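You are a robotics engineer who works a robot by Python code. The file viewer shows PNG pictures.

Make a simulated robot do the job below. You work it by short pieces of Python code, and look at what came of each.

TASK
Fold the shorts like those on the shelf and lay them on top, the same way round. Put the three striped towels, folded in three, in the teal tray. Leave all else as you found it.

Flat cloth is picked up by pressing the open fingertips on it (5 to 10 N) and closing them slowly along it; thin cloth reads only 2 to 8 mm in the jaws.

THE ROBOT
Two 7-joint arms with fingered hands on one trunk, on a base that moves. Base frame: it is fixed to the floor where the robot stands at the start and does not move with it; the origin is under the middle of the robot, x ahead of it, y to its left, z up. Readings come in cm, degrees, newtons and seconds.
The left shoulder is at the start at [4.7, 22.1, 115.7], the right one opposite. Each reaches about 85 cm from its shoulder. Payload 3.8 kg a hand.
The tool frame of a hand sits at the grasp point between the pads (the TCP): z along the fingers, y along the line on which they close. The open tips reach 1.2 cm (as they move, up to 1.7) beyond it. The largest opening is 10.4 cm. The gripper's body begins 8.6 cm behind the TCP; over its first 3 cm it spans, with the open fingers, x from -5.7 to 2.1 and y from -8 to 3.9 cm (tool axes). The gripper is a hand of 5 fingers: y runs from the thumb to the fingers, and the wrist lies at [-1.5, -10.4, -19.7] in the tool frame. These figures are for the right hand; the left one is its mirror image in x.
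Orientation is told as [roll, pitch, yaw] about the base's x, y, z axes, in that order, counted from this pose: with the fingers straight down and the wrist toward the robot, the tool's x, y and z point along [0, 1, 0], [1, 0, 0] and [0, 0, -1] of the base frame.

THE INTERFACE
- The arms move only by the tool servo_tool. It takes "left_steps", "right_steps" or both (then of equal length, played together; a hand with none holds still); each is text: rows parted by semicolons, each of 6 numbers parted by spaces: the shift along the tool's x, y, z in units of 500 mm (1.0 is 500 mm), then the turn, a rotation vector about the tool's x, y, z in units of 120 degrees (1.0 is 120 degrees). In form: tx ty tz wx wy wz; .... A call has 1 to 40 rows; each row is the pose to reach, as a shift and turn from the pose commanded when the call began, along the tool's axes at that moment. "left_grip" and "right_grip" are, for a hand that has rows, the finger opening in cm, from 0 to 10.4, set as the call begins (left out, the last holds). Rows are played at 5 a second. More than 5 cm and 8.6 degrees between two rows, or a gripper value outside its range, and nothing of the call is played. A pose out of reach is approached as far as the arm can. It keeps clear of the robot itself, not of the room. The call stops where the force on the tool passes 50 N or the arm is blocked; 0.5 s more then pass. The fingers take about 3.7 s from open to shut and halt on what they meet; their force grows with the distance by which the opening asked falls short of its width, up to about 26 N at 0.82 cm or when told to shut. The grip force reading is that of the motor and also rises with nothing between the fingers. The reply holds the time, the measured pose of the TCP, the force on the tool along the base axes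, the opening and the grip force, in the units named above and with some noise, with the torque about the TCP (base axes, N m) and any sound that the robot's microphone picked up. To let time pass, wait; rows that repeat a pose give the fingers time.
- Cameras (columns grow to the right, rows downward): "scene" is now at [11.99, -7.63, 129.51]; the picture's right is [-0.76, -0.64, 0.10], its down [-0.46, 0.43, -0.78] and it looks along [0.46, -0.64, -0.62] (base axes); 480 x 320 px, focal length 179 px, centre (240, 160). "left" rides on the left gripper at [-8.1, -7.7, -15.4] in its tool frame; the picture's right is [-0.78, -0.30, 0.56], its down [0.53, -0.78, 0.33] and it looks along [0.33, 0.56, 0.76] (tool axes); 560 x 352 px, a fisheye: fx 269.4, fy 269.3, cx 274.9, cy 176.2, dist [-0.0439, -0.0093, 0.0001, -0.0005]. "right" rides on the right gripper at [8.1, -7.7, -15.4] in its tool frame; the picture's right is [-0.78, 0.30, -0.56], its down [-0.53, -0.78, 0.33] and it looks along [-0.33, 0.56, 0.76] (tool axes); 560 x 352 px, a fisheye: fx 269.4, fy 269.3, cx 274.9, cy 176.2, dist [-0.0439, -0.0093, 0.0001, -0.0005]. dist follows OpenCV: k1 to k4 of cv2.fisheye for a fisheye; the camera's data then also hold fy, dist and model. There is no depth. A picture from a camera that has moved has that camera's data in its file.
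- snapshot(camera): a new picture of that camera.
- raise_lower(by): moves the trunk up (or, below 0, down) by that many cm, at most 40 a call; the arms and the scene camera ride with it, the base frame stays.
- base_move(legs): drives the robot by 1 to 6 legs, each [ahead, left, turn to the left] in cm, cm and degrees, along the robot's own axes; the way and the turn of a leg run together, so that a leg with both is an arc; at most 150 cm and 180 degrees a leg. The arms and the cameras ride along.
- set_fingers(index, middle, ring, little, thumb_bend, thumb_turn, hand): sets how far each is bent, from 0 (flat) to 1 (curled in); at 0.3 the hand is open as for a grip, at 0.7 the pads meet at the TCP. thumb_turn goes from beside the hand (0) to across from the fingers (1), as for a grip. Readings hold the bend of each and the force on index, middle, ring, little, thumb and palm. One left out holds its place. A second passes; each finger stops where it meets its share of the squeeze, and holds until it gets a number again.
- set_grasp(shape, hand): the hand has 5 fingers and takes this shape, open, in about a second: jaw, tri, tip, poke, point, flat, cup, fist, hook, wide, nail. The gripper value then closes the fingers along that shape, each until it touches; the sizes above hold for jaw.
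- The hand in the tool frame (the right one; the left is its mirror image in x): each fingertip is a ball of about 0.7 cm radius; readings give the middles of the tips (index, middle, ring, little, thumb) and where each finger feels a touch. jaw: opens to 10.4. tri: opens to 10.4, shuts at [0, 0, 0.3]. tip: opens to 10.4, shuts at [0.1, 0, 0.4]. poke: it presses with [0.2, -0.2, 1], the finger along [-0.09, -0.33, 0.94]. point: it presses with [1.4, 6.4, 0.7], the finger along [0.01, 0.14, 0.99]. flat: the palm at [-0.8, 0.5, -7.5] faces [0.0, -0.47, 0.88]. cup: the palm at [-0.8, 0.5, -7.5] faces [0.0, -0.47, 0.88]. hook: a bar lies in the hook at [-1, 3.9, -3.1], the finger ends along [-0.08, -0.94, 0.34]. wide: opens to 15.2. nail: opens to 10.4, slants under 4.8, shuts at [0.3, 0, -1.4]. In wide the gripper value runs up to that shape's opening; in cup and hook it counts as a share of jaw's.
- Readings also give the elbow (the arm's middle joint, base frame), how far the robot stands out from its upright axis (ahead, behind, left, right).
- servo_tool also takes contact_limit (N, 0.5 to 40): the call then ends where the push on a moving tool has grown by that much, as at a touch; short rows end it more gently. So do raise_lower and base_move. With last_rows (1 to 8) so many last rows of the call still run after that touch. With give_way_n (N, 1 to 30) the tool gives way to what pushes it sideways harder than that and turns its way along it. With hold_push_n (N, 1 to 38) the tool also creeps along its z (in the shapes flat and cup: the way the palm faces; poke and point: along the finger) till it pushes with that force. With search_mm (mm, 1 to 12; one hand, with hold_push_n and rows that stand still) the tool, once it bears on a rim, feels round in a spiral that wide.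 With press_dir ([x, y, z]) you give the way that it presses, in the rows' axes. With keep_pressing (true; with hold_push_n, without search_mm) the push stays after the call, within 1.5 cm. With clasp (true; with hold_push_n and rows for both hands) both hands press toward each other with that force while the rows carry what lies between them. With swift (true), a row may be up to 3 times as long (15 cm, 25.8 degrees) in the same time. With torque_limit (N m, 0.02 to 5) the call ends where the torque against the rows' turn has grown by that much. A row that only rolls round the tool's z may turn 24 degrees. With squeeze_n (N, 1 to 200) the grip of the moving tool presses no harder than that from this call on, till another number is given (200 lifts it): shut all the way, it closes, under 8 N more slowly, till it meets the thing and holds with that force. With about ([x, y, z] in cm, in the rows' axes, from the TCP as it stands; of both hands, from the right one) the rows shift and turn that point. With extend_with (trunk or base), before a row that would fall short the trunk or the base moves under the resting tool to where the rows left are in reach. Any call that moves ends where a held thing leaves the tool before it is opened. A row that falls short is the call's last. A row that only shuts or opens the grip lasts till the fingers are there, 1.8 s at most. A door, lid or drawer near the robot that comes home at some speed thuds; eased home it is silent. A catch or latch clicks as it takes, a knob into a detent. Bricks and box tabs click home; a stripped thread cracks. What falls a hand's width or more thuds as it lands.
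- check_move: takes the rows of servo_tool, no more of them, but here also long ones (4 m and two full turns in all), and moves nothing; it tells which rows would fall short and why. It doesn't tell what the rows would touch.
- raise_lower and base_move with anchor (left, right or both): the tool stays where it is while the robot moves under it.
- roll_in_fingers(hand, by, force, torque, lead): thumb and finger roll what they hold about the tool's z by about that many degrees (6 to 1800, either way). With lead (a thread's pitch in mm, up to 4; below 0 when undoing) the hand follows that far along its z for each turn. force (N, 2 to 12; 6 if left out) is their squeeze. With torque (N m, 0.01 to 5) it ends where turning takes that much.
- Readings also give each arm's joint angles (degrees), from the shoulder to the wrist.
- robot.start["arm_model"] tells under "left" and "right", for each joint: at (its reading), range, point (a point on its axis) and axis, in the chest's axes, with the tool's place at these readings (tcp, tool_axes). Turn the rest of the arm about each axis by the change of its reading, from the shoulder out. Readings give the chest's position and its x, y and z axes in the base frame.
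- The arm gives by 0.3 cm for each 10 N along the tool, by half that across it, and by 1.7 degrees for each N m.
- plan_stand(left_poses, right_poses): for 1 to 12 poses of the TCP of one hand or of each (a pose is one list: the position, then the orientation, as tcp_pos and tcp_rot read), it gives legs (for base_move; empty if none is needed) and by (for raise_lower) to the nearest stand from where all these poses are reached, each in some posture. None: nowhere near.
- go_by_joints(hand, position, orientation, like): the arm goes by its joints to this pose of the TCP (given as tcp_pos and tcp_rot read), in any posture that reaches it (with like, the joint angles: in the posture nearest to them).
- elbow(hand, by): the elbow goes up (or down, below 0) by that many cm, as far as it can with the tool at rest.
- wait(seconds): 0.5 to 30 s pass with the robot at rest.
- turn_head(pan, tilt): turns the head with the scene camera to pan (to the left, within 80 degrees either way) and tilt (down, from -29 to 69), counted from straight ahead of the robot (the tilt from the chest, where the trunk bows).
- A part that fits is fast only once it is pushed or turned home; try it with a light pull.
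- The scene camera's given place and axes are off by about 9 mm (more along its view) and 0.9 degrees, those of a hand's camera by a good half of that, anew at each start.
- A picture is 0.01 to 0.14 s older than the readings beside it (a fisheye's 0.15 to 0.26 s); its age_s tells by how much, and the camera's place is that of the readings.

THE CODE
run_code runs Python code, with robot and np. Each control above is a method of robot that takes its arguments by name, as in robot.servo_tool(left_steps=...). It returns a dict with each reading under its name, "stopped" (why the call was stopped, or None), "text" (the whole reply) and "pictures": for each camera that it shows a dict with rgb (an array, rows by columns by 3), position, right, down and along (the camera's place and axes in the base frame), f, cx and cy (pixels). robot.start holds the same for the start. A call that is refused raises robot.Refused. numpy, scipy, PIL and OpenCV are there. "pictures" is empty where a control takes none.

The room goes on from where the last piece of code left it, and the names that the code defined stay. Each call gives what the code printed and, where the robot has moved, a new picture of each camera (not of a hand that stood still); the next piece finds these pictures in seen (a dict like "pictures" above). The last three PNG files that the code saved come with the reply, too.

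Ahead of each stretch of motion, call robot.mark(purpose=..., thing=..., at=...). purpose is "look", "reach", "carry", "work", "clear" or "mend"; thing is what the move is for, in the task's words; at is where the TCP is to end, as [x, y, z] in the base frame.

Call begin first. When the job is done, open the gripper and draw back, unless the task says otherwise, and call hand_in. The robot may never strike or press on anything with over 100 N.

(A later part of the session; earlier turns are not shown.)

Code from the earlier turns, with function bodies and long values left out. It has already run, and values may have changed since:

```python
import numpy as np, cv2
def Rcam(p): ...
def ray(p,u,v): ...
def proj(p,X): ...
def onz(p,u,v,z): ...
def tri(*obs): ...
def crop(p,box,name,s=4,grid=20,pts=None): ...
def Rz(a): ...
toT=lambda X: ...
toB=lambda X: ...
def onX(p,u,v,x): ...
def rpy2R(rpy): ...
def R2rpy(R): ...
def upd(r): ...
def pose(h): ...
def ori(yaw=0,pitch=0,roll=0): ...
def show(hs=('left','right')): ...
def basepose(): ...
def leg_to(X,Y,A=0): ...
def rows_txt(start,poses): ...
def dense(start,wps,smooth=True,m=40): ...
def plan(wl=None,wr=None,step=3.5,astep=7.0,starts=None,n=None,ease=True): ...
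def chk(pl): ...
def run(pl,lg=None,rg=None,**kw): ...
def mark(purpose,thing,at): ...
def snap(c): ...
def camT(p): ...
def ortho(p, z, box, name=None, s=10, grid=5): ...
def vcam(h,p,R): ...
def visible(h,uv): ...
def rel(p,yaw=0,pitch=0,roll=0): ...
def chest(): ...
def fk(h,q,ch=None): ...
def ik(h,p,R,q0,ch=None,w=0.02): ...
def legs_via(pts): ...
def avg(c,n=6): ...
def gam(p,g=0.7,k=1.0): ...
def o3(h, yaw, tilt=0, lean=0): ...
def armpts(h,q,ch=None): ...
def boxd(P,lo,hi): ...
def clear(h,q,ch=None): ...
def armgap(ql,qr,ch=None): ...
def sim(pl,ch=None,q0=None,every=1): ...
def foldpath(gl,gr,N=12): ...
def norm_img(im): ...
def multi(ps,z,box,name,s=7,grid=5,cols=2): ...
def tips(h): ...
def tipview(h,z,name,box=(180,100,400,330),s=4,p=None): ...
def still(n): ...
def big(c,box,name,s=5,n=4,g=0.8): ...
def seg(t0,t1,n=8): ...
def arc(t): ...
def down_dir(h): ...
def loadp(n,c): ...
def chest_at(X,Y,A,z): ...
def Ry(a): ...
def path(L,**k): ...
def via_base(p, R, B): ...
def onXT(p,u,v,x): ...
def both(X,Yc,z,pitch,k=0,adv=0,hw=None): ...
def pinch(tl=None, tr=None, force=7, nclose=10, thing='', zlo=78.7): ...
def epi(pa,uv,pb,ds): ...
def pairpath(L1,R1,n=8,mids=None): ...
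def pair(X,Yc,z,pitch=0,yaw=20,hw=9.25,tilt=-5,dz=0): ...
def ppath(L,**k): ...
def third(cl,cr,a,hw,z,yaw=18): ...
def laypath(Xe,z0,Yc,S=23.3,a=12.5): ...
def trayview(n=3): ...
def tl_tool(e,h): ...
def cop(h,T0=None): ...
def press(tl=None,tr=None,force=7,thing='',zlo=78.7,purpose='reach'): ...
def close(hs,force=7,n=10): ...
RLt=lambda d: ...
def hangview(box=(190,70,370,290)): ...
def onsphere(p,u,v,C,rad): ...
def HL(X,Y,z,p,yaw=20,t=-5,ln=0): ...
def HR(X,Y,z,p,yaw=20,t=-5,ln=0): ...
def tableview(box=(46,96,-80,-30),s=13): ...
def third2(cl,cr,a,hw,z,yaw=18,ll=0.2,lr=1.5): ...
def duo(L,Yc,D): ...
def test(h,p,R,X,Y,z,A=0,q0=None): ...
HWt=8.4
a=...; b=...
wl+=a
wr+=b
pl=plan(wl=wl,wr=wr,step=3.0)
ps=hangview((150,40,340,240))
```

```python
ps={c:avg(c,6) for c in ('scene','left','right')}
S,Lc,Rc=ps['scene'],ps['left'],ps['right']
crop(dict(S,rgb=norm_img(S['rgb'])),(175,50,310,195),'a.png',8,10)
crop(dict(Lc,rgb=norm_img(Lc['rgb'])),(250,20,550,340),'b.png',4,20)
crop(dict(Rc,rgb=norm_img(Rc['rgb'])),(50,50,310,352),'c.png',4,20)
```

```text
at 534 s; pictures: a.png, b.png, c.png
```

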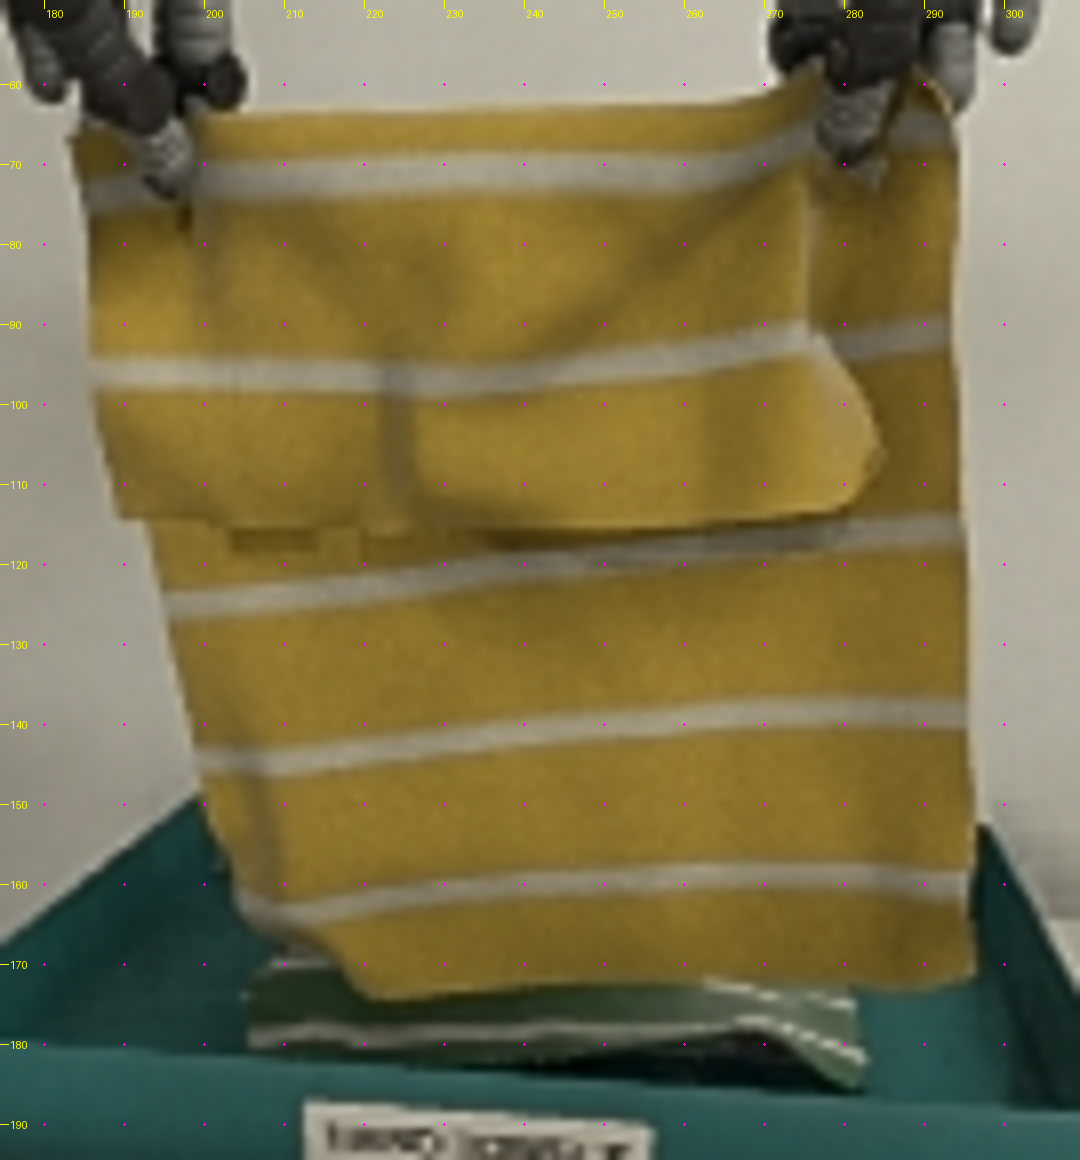

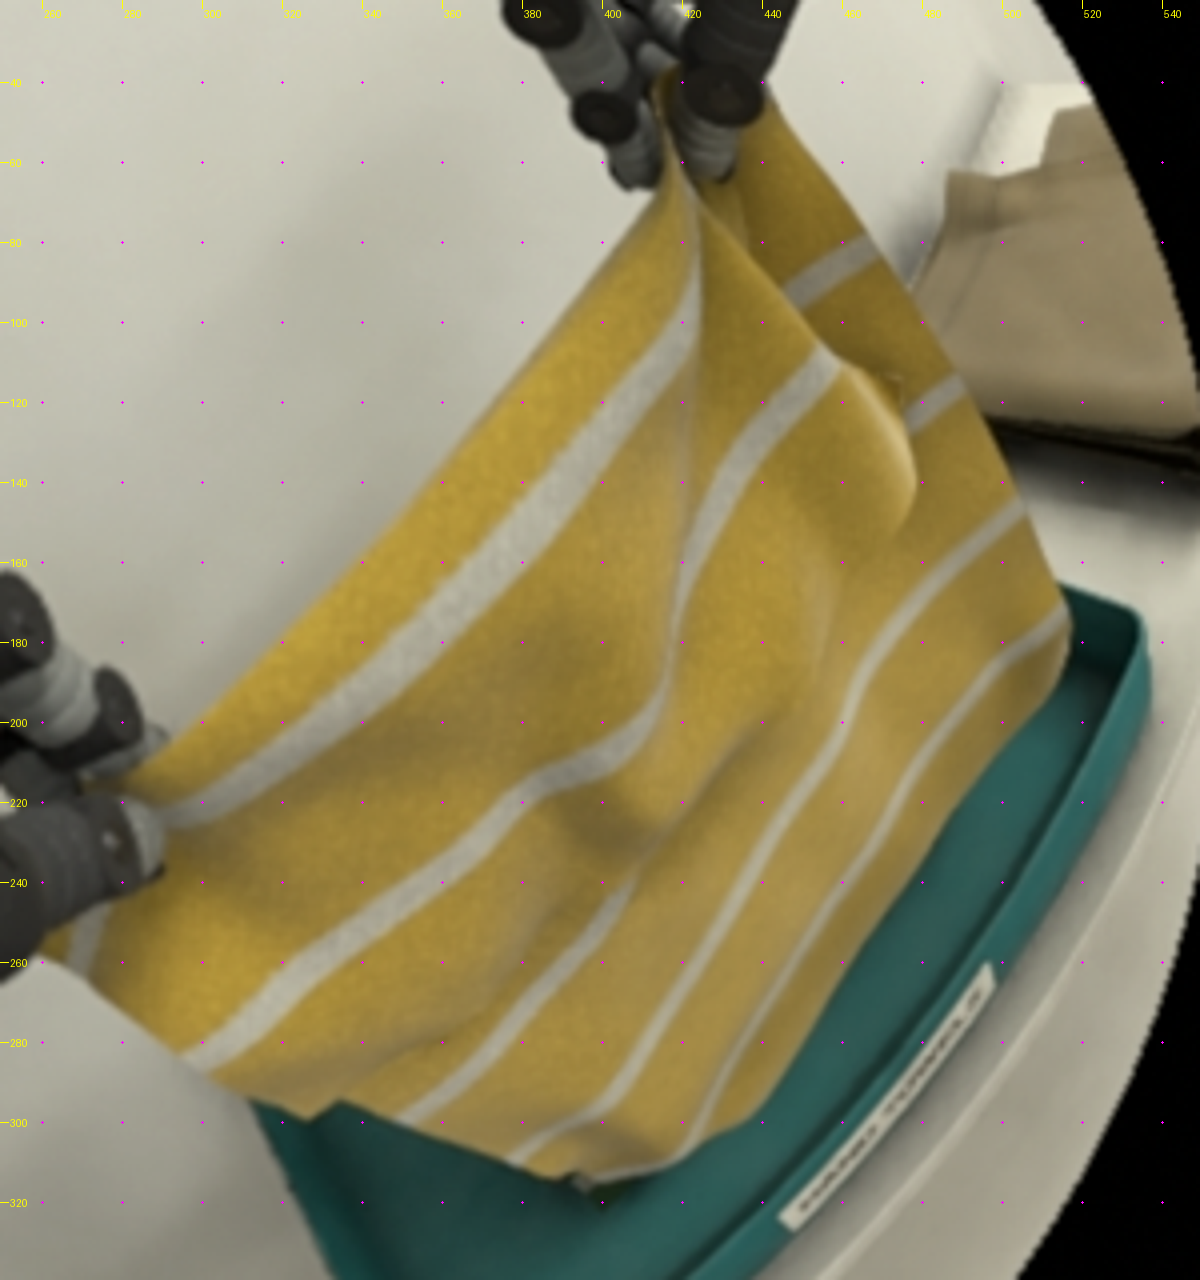

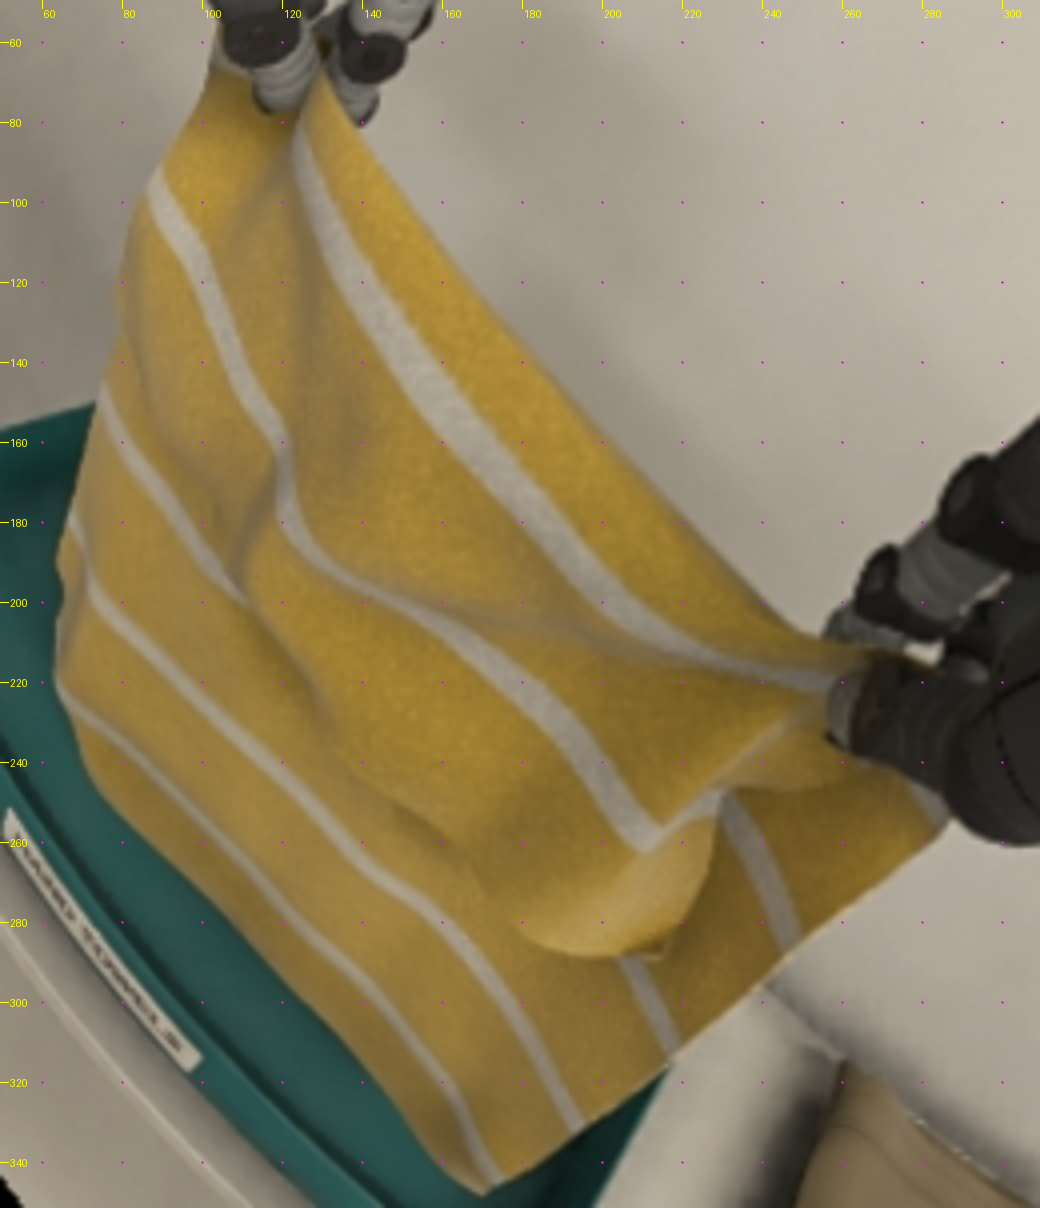

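```python
print('s1 right end',tri((S,295.3,160.5),(Lc,516,172),(Rc,173,346)))
print('s2 right end',tri((S,295,138.5),(Lc,505,145.5),(Rc,194,331.5)))
print('s3 right end',tri((S,294.7,115.5),(Lc,489.5,115),(Rc,218,313)))
print('s4 right end',tri((S,293.3,91),(Lc,467.5,81),(Rc,247.5,286)))
print('s3 left end',tri((S,195.3,125.3),(Lc,350,300),(Rc,75,148)))
print('s2 left end',tri((S,199,144.3),(Lc,378,310),(Rc,67,180)))
print('bottom left kink',tri((S,221,174),(Lc,437,299),(Rc,73,246)))
print('bottom right',tri((S,296.3,171.5),(Lc,513,192)))
print('flap left corner',tri((S,189.3,114),(Lc,326,299.5)))
print('flap s7 left',tri((S,185.8,96),(Lc,297,285),(Rc,88,94)))
print('flap s7 right fold',tri((S,276,92),(Lc,456,109),(Rc,212,260)))
print('flap right tip',tri((Lc,474,114),(Rc,215,288)))
print('flap bottom right',tri((S,278,113),(Lc,472,153),(Rc,180,283)))
print('flap mid',tri((S,224,116),(Lc,411,235),(Rc,109,196)))
show()
```

```text
s1 right end (array([ 73.06, -47.63, 131.7 ]), [0.41, 0.52, 0.89])
s2 right end (array([ 73.35, -47.12, 136.84]), [0.4, 0.51, 0.85])
s3 right end (array([ 73.43, -46.51, 141.84]), [0.46, 0.4, 0.81])
s4 right end (array([ 73.44, -45.69, 146.75]), [0.51, 0.31, 0.78])
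s3 left end (array([ 75.51, -23.43, 139.07]), [0.14, 0.28, 0.33])
s2 left end (array([ 75.65, -24.05, 134.15]), [0.19, 0.35, 0.33])
bottom left kink (array([ 75.22, -29.54, 126.3 ]), [0.18, 0.45, 0.55])
bottom right (array([ 73.92, -48.13, 128.06]), [0.67, 0.67])
flap left corner (array([ 75.09, -22.42, 141.72]), [0.14, 0.14])
flap s7 left (array([ 74.55, -22.24, 145.91]), [0.18, 0.25, 0.16])
flap s7 right fold (array([ 72.95, -42.1 , 146.57]), [0.55, 0.2, 0.71])
flap right tip (array([ 71.88, -43.08, 145.52]), [0.24, 0.24])
flap bottom right (array([ 73.1 , -42.15, 141.92]), [1.25, 0.53, 0.82])
flap mid (array([ 73.27, -31.56, 141.73]), [0.33, 0.44, 0.39])
t 532.5 stopped None
left [ 74.38 -25.29 151.33] [  7.9 -32.5 -23.5] F [ 0.62 -2.11  0.2 ] open 0.0 gf 26.1 ff [0.0, 0.0, 0.0, 0.0, 0.0, 0.0] elb [ 38.68   0.42 141.9 ] q [130.0, 49.7, -80.8, 90.8, 82.5, -66.0, 24.8]
right [ 74.15 -42.42 152.04] [ -8.8 -32.6  24.1] F [0.36 2.03 0.2 ] open 0.0 gf 25.9 ff [0.1, 0.0, 0.0, 0.1, 0.0, 0.0] elb [ 49.1  -70.11 138.72] q [108.5, 15.9, -48.2, 82.8, 48.8, -87.5, 30.1]
at 534 s; pictures: none, as the robot has not moved
```

```python
Dd=16.95; Yc=-34.0
P1=[(78,150.5,78.5,148.9,-35),(81.2,147.9,82.2,145.7,-35),(84.7,145.8,85.7,143.6,-36),(89,141.8,90,139.6,-38),(93.6,137.5,94.4,135.4,-39)]
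P2=[(93.4,134.7,94.6,133.7,-39),(92.0,132.1,93.7,132.3,-38),(89.2,130.2,91.0,130.3,-36),(85.6,127.6,87.4,127.6,-32),(81.7,125.1,83.5,124.9,-28)]
wl1,wr1=duo(P1,Yc,Dd); wl2,wr2=duo(P2,Yc,Dd)
pl=plan(wl=wl1+wl2,wr=wr1+wr2,step=2.0)
r=chk(pl); sim(pl,every=3)
```

```text
every row is in reach
left fingertips at the last pose, as now bent (base frame): [[69.0, -51.5, 124.7], [70.0, -50.2, 124.9], [70.7, -48.4, 125.2], [71.3, -47.1, 126.5], [68.6, -50.1, 124.4]]
right fingertips at the last pose, as now bent (base frame): [[65.7, -66.5, 124.8], [65.1, -68.4, 124.8], [65.0, -70.0, 125.2], [64.8, -71.4, 126.6], [64.6, -67.1, 124.5]]
0  | l [ 75 -25 151] e0.0 q[129  49 -81  90  82 -65  24] el[ 39   0 142] c[30.  49.7 24.7] | r [ 75 -42 151] e0.0 q[108  16 -49  82  48 -86  30] el[ 49 -70 138] c[20.8 49.6 24.8] gap 4.7
3  | l [ 79 -26 150] e0.0 q[126  46 -83  85  81 -61  22] el[ 41  -1 142] c[28.4 49.7 20.7] | r [ 80 -42 148] e0.0 q[103  16 -51  78  46 -79  28] el[ 50 -70 136] c[18.9 49.1 20.1] gap 4.6
6  | l [ 83 -26 146] e0.0 q[122  44 -84  80  79 -55  20] el[ 42  -2 140] c[25.3 49.7 16.4] | r [ 84 -42 145] e0.0 q[100  15 -53  73  44 -72  26] el[ 51 -69 134] c[17.4 48.3 15.4] gap 4.6
9  | l [ 88 -26 143] e0.0 q[117  41 -86  76  75 -47  19] el[ 44  -3 139] c[21.6 49.7 12.1] | r [ 89 -42 141] e0.0 q[ 96  13 -55  67  41 -63  24] el[ 51 -69 133] c[15.  47.3 11.1] gap 4.6
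12  | l [ 92 -26 139] e0.0 q[112  38 -88  69  74 -40  17] el[ 46  -4 137] c[17.6 49.5  7.9] | r [ 93 -42 137] e0.0 q[ 94  11 -56  59  39 -54  22] el[ 51 -67 131] c[12.2 46.5  7. ] gap 4.6
15  | l [ 93 -26 134] e0.0 q[107  39 -89  72  68 -35  22] el[ 46  -4 135] c[12.5 49.   7. ] | r [ 94 -42 133] e0.0 q[ 90  11 -57  58  37 -50  22] el[ 51 -67 129] c[ 9.9 45.3  5.6] gap 4.6
18  | l [ 89 -26 130] e0.0 q[106  47 -90  86  62 -38  31] el[ 44  -1 134] c[ 8.6 48.8 11. ] | r [ 91 -42 130] e0.0 q[ 85  16 -58  72  35 -56  29] el[ 51 -70 127] c[ 8.9 43.   9.2] gap 4.7
21  | l [ 84 -26 126] e0.0 q[106  53 -91  97  61 -43  36] el[ 42   2 133] c[ 5.4 48.7 15.4] | r [ 86 -42 127] e0.0 q[ 81  21 -58  85  36 -64  34] el[ 50 -72 125] c[ 5.6 41.  13.6] gap 4.7
23  | l [ 82 -26 125] e0.0 q[106  56 -91 102  62 -45  38] el[ 41   3 133] c[ 3.9 48.7 17.7] | r [ 84 -42 125] e0.0 q[ 79  23 -58  91  36 -68  36] el[ 50 -74 124] c[ 4.  40.1 15.9] gap 4.6
at 534 s; pictures: scene
```

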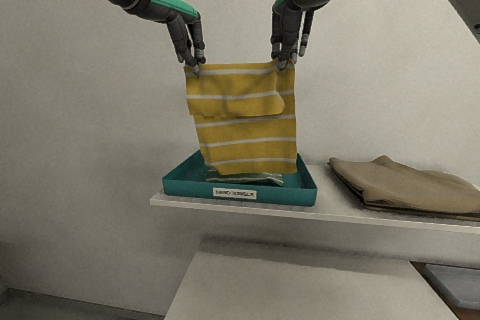

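```python
pl=plan(wl=wl1,wr=wr1,step=1.3)
mark('work','yellow striped towel, fold in three in the teal tray',wr1[-1][0])
run(pl); show()
ps=trayview(5)
crop(dict(ps['scene'],rgb=np.clip(ps['scene']['rgb']*1.35,0,255).astype(np.uint8)),(180,110,310,200),'a.png',8,10)
```

```text
t 539.2 stopped None
left [ 93.57 -25.51 137.34] [ 10.9 -36.  -25.2] F [ 0.86 -0.97  0.3 ] open 0.0 gf 26.6 ff [0.1, 0.0, 0.1, 0.0, 0.0, 0.0] elb [ 46.46  -5.34 136.61] q [109.9, 35.8, -87.6, 65.6, 73.7, -37.6, 15.3]
right [ 94.33 -42.37 135.49] [-10.2 -36.1  25.2] F [0.08 1.3  0.5 ] open 0.0 gf 25.9 ff [0.1, 0.0, 0.0, 0.0, 0.1, 0.0] elb [ 51.49 -66.24 130.42] q [92.0, 8.7, -54.6, 55.6, 37.6, -50.9, 19.3]
at 540 s; pictures: scene, right, left, left_n.png, right_n.png, a.png
```

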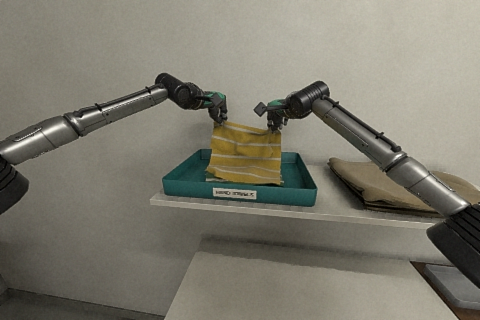

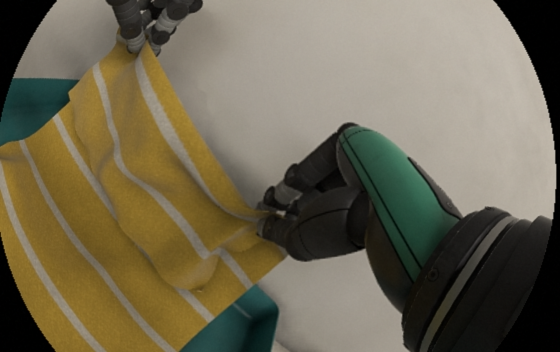

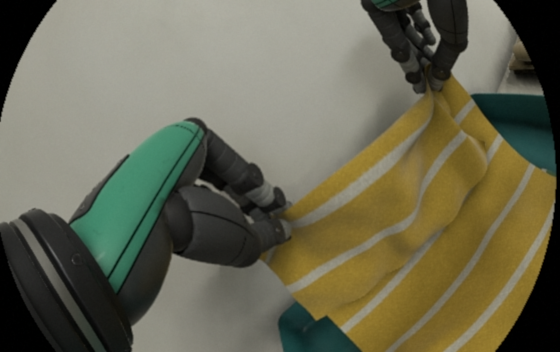

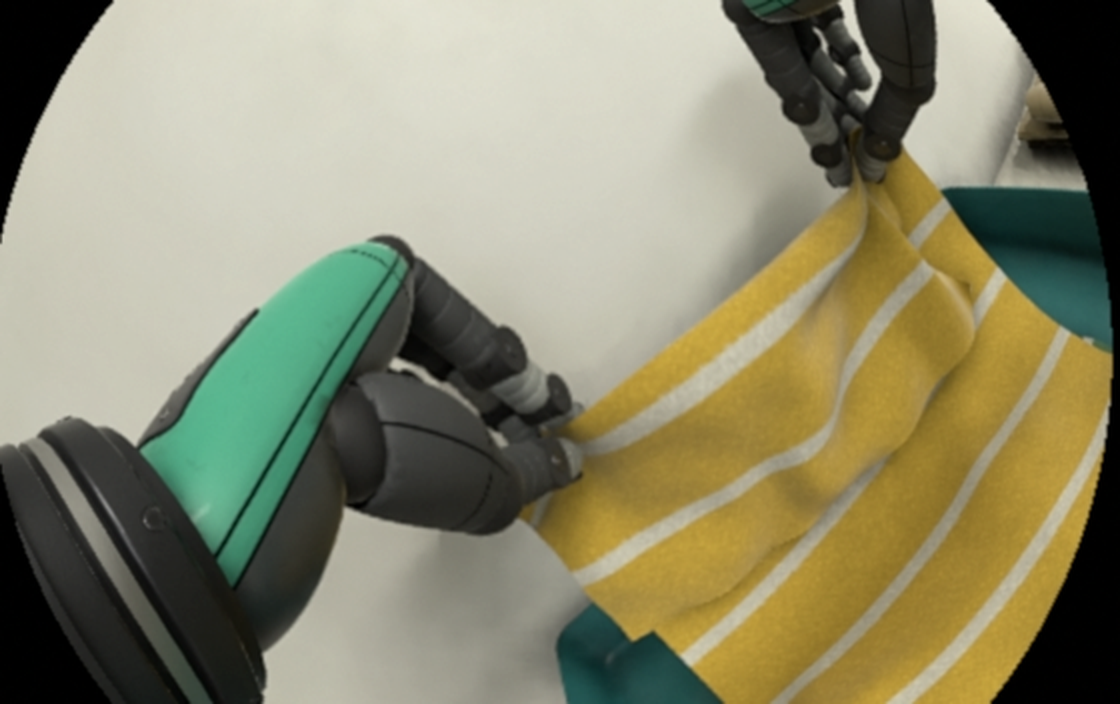

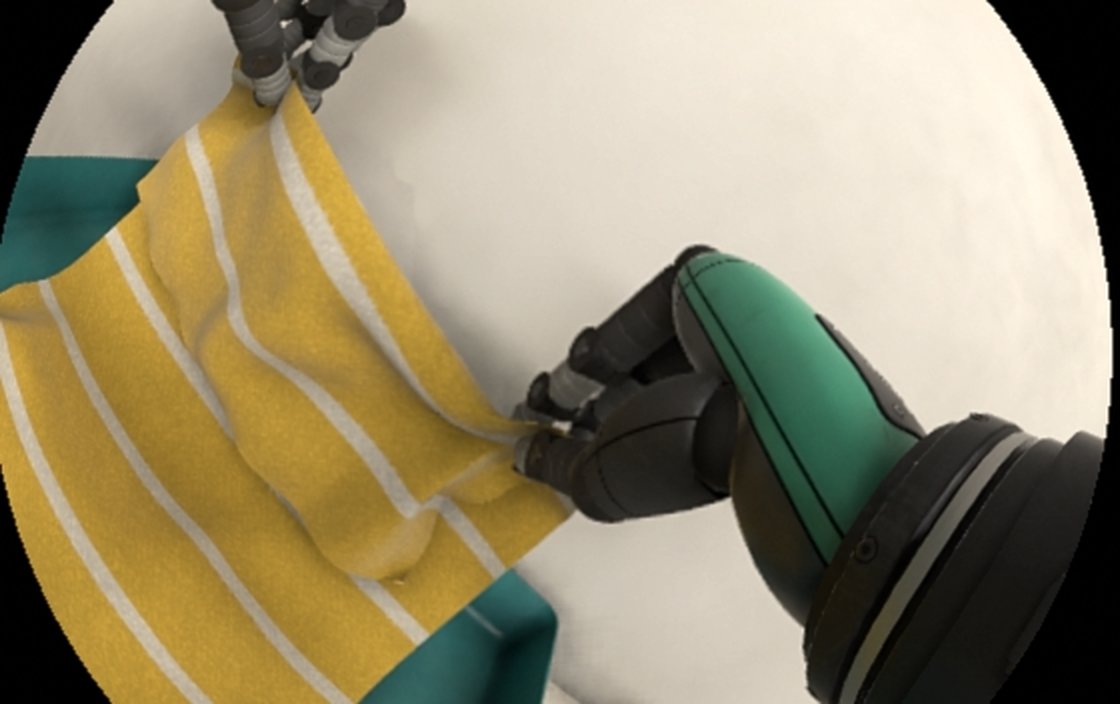

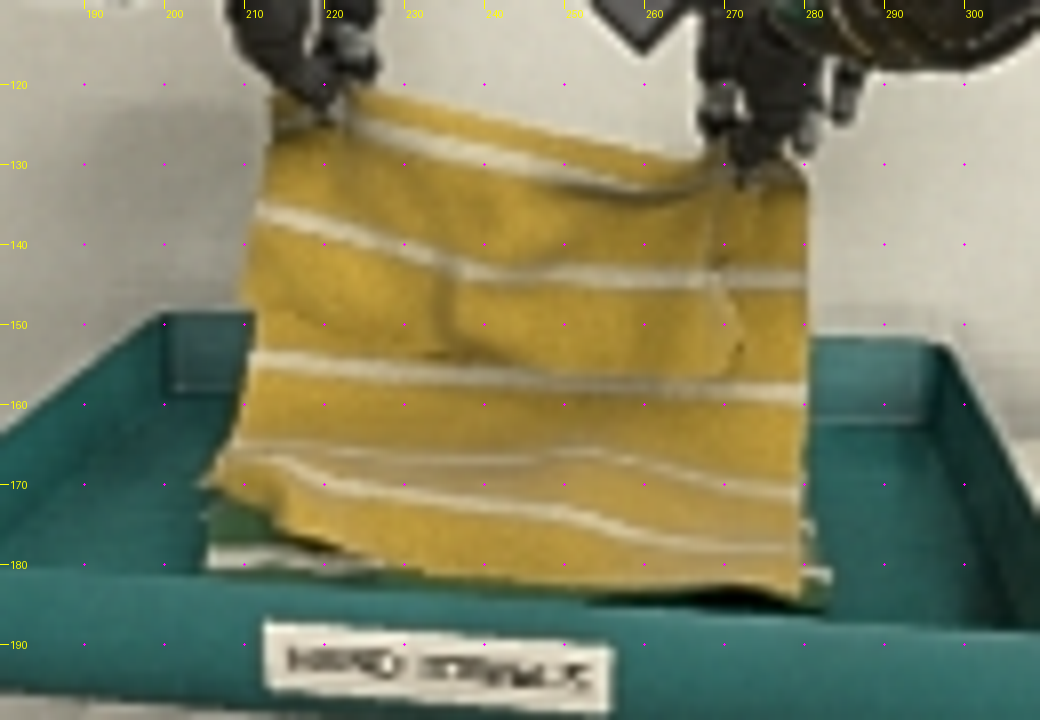

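```python
S,Lc,Rc=ps['scene'],ps['left'],ps['right']
print('s3 left',tri((S,210.7,154),(Lc,343.5,330),(Rc,55,116)))
print('s3 right',tri((S,280.2,158.3),(Lc,500,136),(Rc,212.5,319)))
print('s2 right',tri((S,279.7,171),(Lc,532.5,165)))
print('s2 left',tri((S,208.7,165),(Rc,22,141)))
print('s4 right',tri((S,280.2,144.3),(Lc,473.5,102),(Rc,250,287)))
print('flap left corner',tri((S,209.5,147.5),(Lc,316,320),(Rc,68,93)))
print('flap right bottom',tri((S,269,156),(Lc,478,182),(Rc,180,286)))
for nm,(u,v) in dict(endR=(279.5,184.5),endM=(245,182.5),endL=(216,176),s1R=(279.5,178),s1M=(245,173),s1L=(222,170.5),s2M=(240,167),cornerL=(205,170)).items():
    print(nm,[np.round(onz(S,u,v,z),1) for z in (121.8,122.5,123.3)])
```

```text
s3 left (array([ 92.17, -21.79, 126.28]), [0.2, 0.36, 0.42])
s3 right (array([ 92.71, -45.99, 125.45]), [0.43, 0.5, 0.85])
s2 right (array([ 88.43, -46.08, 122.26]), [0.11, 0.11])
s2 left (array([ 89.23, -21.39, 123.19]), [0.29, 0.29])
s4 right (array([ 93.83, -45.72, 130.14]), [0.46, 0.42, 0.79])
flap left corner (array([ 93.3 , -20.97, 128.44]), [0.2, 0.19, 0.37])
flap right bottom (array([ 93.35, -41.56, 125.19]), [1.17, 1.28, 0.47])
endR [array([ 79.6, -45.5, 121.8]), array([ 78.3, -45.4, 122.5]), array([ 76.7, -45.2, 123.3])]
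endM [array([ 79.6, -35.5, 121.8]), array([ 78.3, -35.7, 122.5]), array([ 76.7, -35.9, 123.3])]
endL [array([ 83. , -25.8, 121.8]), array([ 81.5, -26.3, 122.5]), array([ 79.8, -26.8, 123.3])]
s1R [array([ 84.1, -45.8, 121.8]), array([ 82.6, -45.7, 122.5]), array([ 80.8, -45.5, 123.3])]
s1M [array([ 86.6, -34.8, 121.8]), array([ 85. , -34.9, 122.5]), array([ 83.2, -35.1, 123.3])]
s1L [array([ 87.7, -26.7, 121.8]), array([ 86.1, -27.1, 122.5]), array([ 84.2, -27.6, 123.3])]
s2M [array([ 91.7, -32.4, 121.8]), array([ 89.9, -32.6, 122.5]), array([ 87.9, -32.9, 123.3])]
cornerL [array([ 87.4, -20.8, 121.8]), array([ 85.8, -21.3, 122.5]), array([ 83.9, -22. , 123.3])]
at 540 s; pictures: none, as the robot has not moved
```

```python
P2=[(92.9,135.1,93.5,133.8,-39),(91.3,132.8,91.8,132.3,-38),(88.9,130.5,89.2,130.4,-36),(85.3,127.7,85.6,127.7,-32),(81.5,125.1,81.8,124.9,-28)]
wl2,wr2=duo(P2,Yc,Dd)
pl=plan(wl=wl2,wr=wr2,step=1.1)
r=chk(pl); sim(pl,every=4)
if 'every row is in reach' in r['text']:
    mark('work','yellow striped towel, fold in three in the teal tray',wr2[-1][0])
    run(pl); show()
    ps=trayview(5)
```

```text
every row is in reach
left fingertips at the last pose, as now bent (base frame): [[68.8, -51.6, 124.7], [69.9, -50.3, 124.9], [70.5, -48.5, 125.2], [71.1, -47.2, 126.5], [68.4, -50.2, 124.4]]
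right fingertips at the last pose, as now bent (base frame): [[64.2, -66.0, 124.8], [63.6, -67.9, 124.8], [63.5, -69.5, 125.2], [63.2, -70.9, 126.6], [63.0, -66.7, 124.5]]
0  | l [ 93 -26 137] e0.0 q[109  37 -88  67  73 -37  16] el[ 46  -5 136] c[15.7 49.4  6.5] | r [ 94 -42 135] e0.0 q[ 91   9 -55  57  37 -51  20] el[ 51 -67 130] c[10.8 45.8  5.8] gap 4.7
4  | l [ 92 -26 133] e0.0 q[107  42 -89  77  66 -36  25] el[ 45  -3 135] c[11.9 49.   8.3] | r [ 92 -42 133] e0.0 q[ 87  13 -55  67  34 -54  25] el[ 51 -69 128] c[ 9.4 43.9  7.8] gap 4.6
8  | l [ 89 -26 130] e0.0 q[106  47 -90  86  62 -38  31] el[ 44  -1 134] c[ 9.  48.8 11.1] | r [ 89 -42 130] e0.0 q[ 83  18 -56  78  33 -60  30] el[ 51 -71 126] c[ 9.  42.1 10.8] gap 4.6
12  | l [ 85 -26 128] e0.0 q[106  52 -91  94  61 -42  35] el[ 42   1 133] c[ 6.4 48.8 14.3] | r [ 86 -42 128] e0.0 q[ 80  21 -56  86  34 -65  33] el[ 50 -72 125] c[ 6.7 40.7 14. ] gap 4.6
16  | l [ 82 -26 125] e0.0 q[105  56 -91 102  61 -45  38] el[ 41   3 133] c[ 4.1 48.8 17.5] | r [ 82 -42 125] e0.0 q[ 77  24 -56  94  35 -70  36] el[ 50 -74 123] c[ 4.3 39.3 17.2] gap 4.6
17  | l [ 82 -26 125] e0.0 q[105  57 -91 103  61 -45  38] el[ 40   3 133] c[ 3.9 48.8 17.9] | r [ 82 -42 125] e0.0 q[ 77  24 -56  95  35 -70  37] el[ 49 -74 123] c[ 4.  39.2 17.6] gap 4.6
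t 544.0 stopped None
left [ 81.5  -25.53 124.96] [  5.  -26.3 -22.4] F [ 0.86 -0.34  0.  ] open 0.0 gf 26.3 ff [0.1, 0.0, 0.0, 0.0, 0.0, 0.0] elb [ 40.48   2.84 132.62] q [104.8, 56.8, -90.4, 102.9, 61.8, -45.1, 37.5]
right [ 81.8  -42.41 125.07] [ -5.4 -26.3  22.1] F [0.09 0.98 0.4 ] open 0.0 gf 26.1 ff [0.0, 0.1, 0.1, 0.0, 0.0, 0.0] elb [ 49.44 -73.83 123.19] q [77.3, 24.0, -56.2, 95.2, 34.3, -70.9, 37.3]
at 544 s; pictures: scene, right, left, a.png, left_n.png, right_n.png
```

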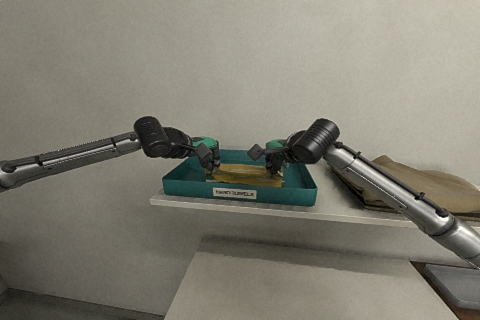

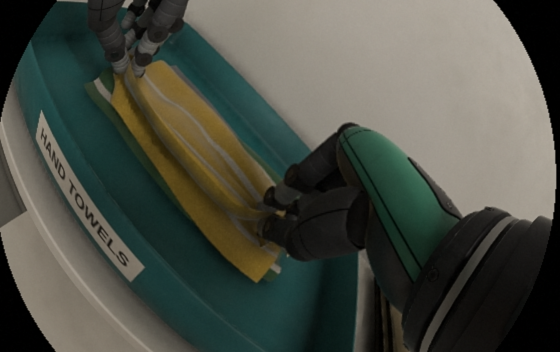

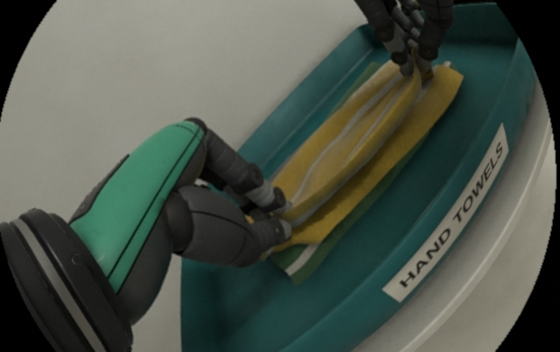

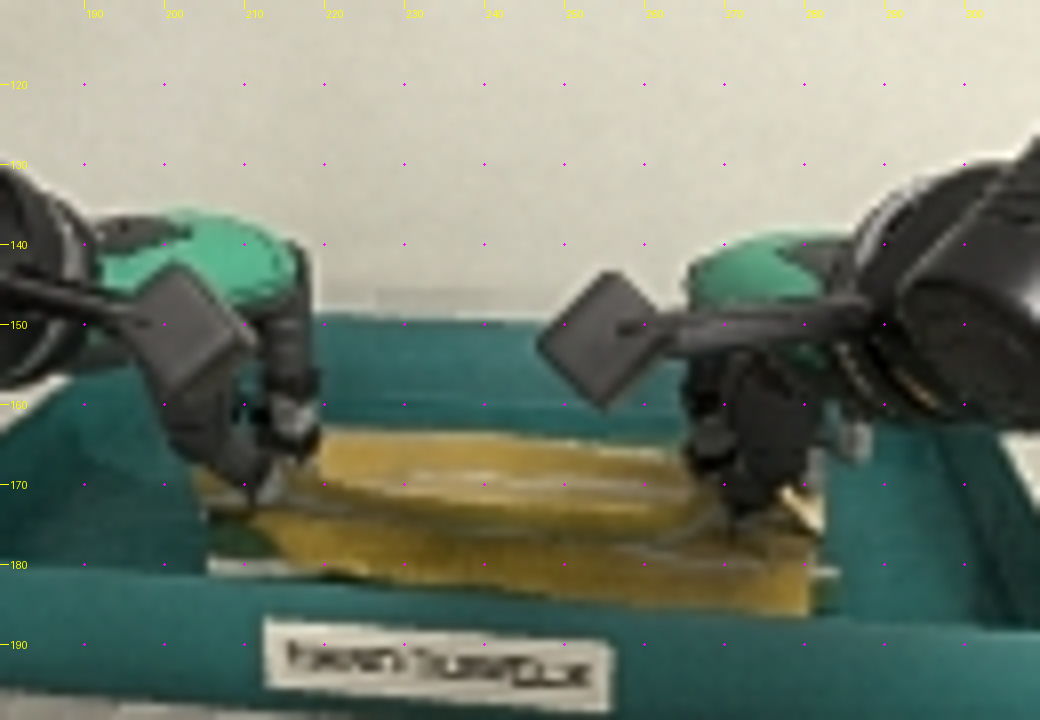

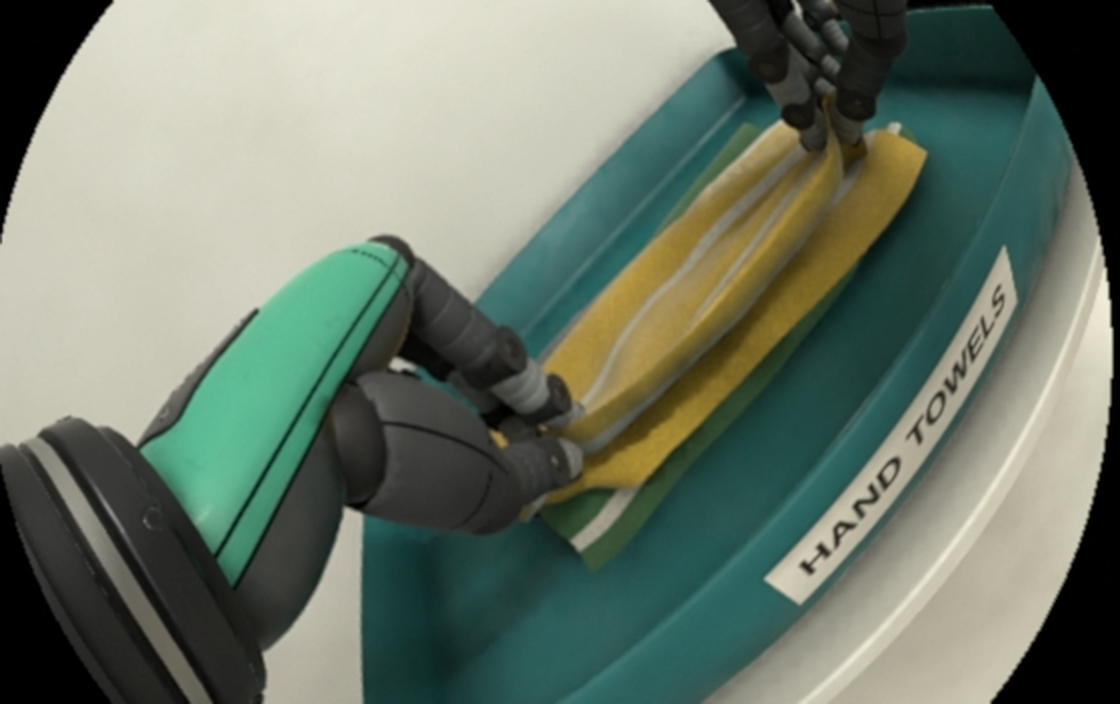

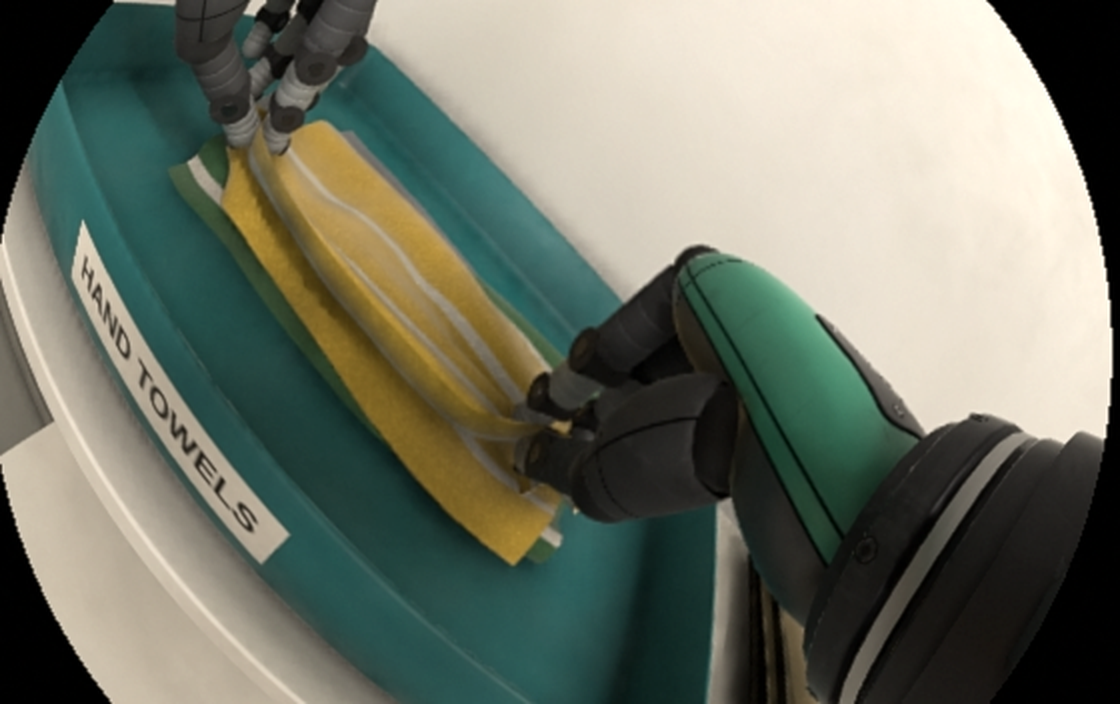

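```python
S,Lc,Rc=ps['scene'],ps['left'],ps['right']
print('end right corner',tri((S,280.5,186),(Lc,463.5,76.5),(Rc,257.5,282.5)))
print('end left kink',tri((S,216,180),(Lc,320,243),(Rc,111.5,103)))
print('green near left',tri((Lc,297.5,285),(Rc,84.5,84.5)))
print('far fold left',[np.round(onz(Rc,162,61,z),1) for z in (122,122.7,123.4)])
print('far fold right',[np.round(onz(Lc,392,60,z),1) for z in (122,122.7,123.4)])
q=[dict(ps[c],rgb=norm_img(ps[c]['rgb'])) for c in ('left','right')]
multi(q,122.8,(72,100,-52,-16),'m.png',18,2)
crop(q[0],(240,40,480,300),'a.png',4,20); crop(q[1],(70,40,310,300),'b.png',4,20)
```

```text
end right corner (array([ 79.87, -45.47, 121.31]), [0.41, 0.34, 0.71])
end left kink (array([ 80.43, -26.64, 121.74]), [0.17, 0.18, 0.25])
green near left (array([ 79.16, -23.57, 121.57]), [0.17, 0.17])
far fold left [array([ 92.9, -20.6, 122. ]), array([ 91.4, -21.6, 122.7]), array([ 89.9, -22.6, 123.4])]
far fold right [array([ 91.1, -47.4, 122. ]), array([ 89.7, -46.4, 122.7]), array([ 88.3, -45.4, 123.4])]
at 544 s; pictures: m.png, a.png, b.png
```

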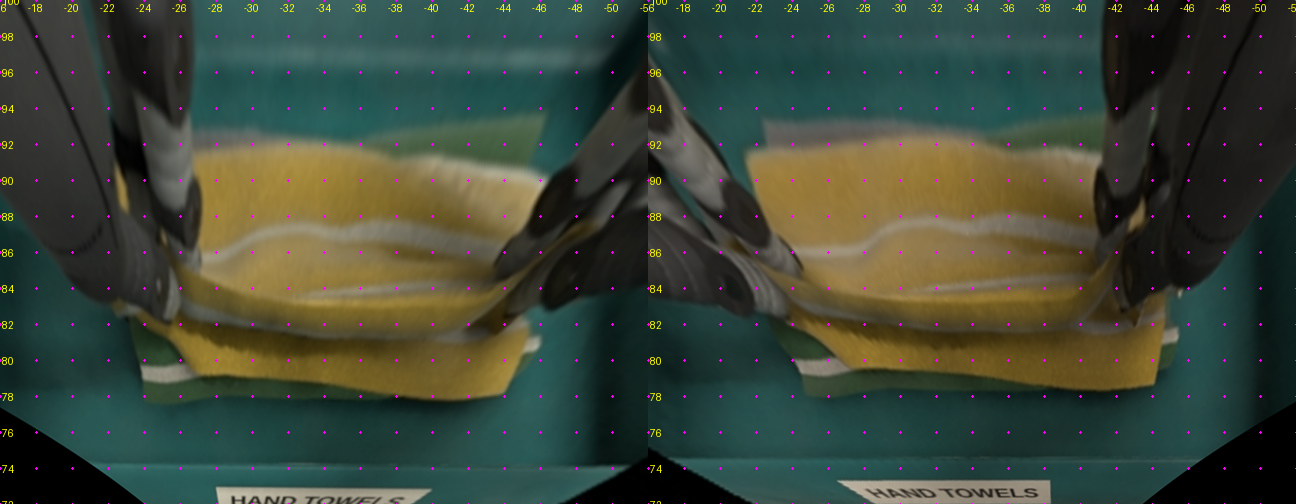

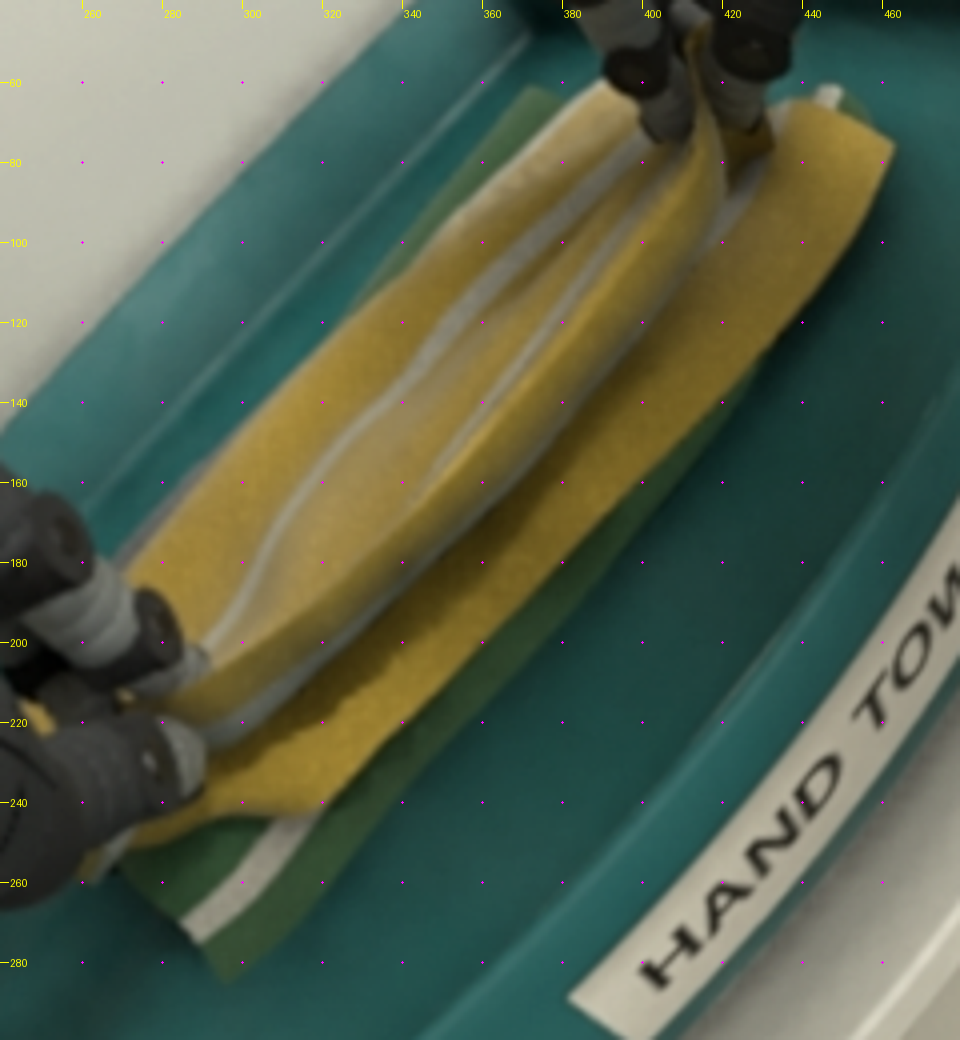

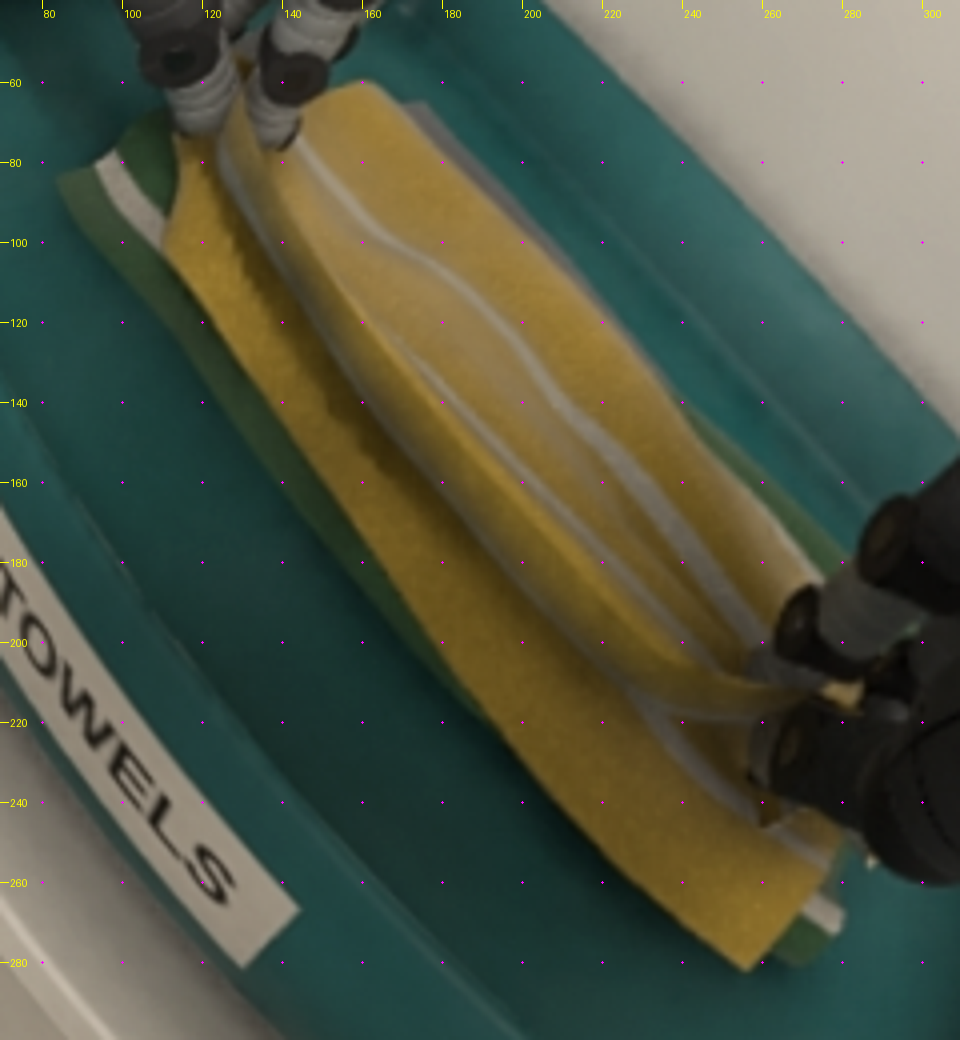

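```python
mark('clear','yellow striped towel',pose('right')[0])
upd(robot.servo_tool(left_steps=still(1),right_steps=still(1),left_grip=4.0,right_grip=4.0)); show()
ps=trayview(4)
```

```text
t 546.0 stopped None
left [ 81.51 -25.52 124.96] [  5.  -26.3 -22.4] F [0.82 0.07 0.  ] open 3.94 gf 0.0 ff [0.0, 0.0, 0.1, 0.0, 0.0, 0.0] elb [ 40.48   2.84 132.62] q [104.8, 56.8, -90.4, 102.9, 61.8, -45.1, 37.5]
right [ 81.73 -42.36 125.08] [ -5.4 -26.3  22. ] F [-0.    0.32  0.2 ] open 4.01 gf 0.1 ff [0.0, 0.0, 0.0, 0.0, 0.0, 0.0] elb [ 49.51 -73.8  123.19] q [77.3, 23.9, -56.1, 95.3, 34.3, -71.0, 37.5]
at 546 s; pictures: scene, right, left, a.png, left_n.png, right_n.png
```

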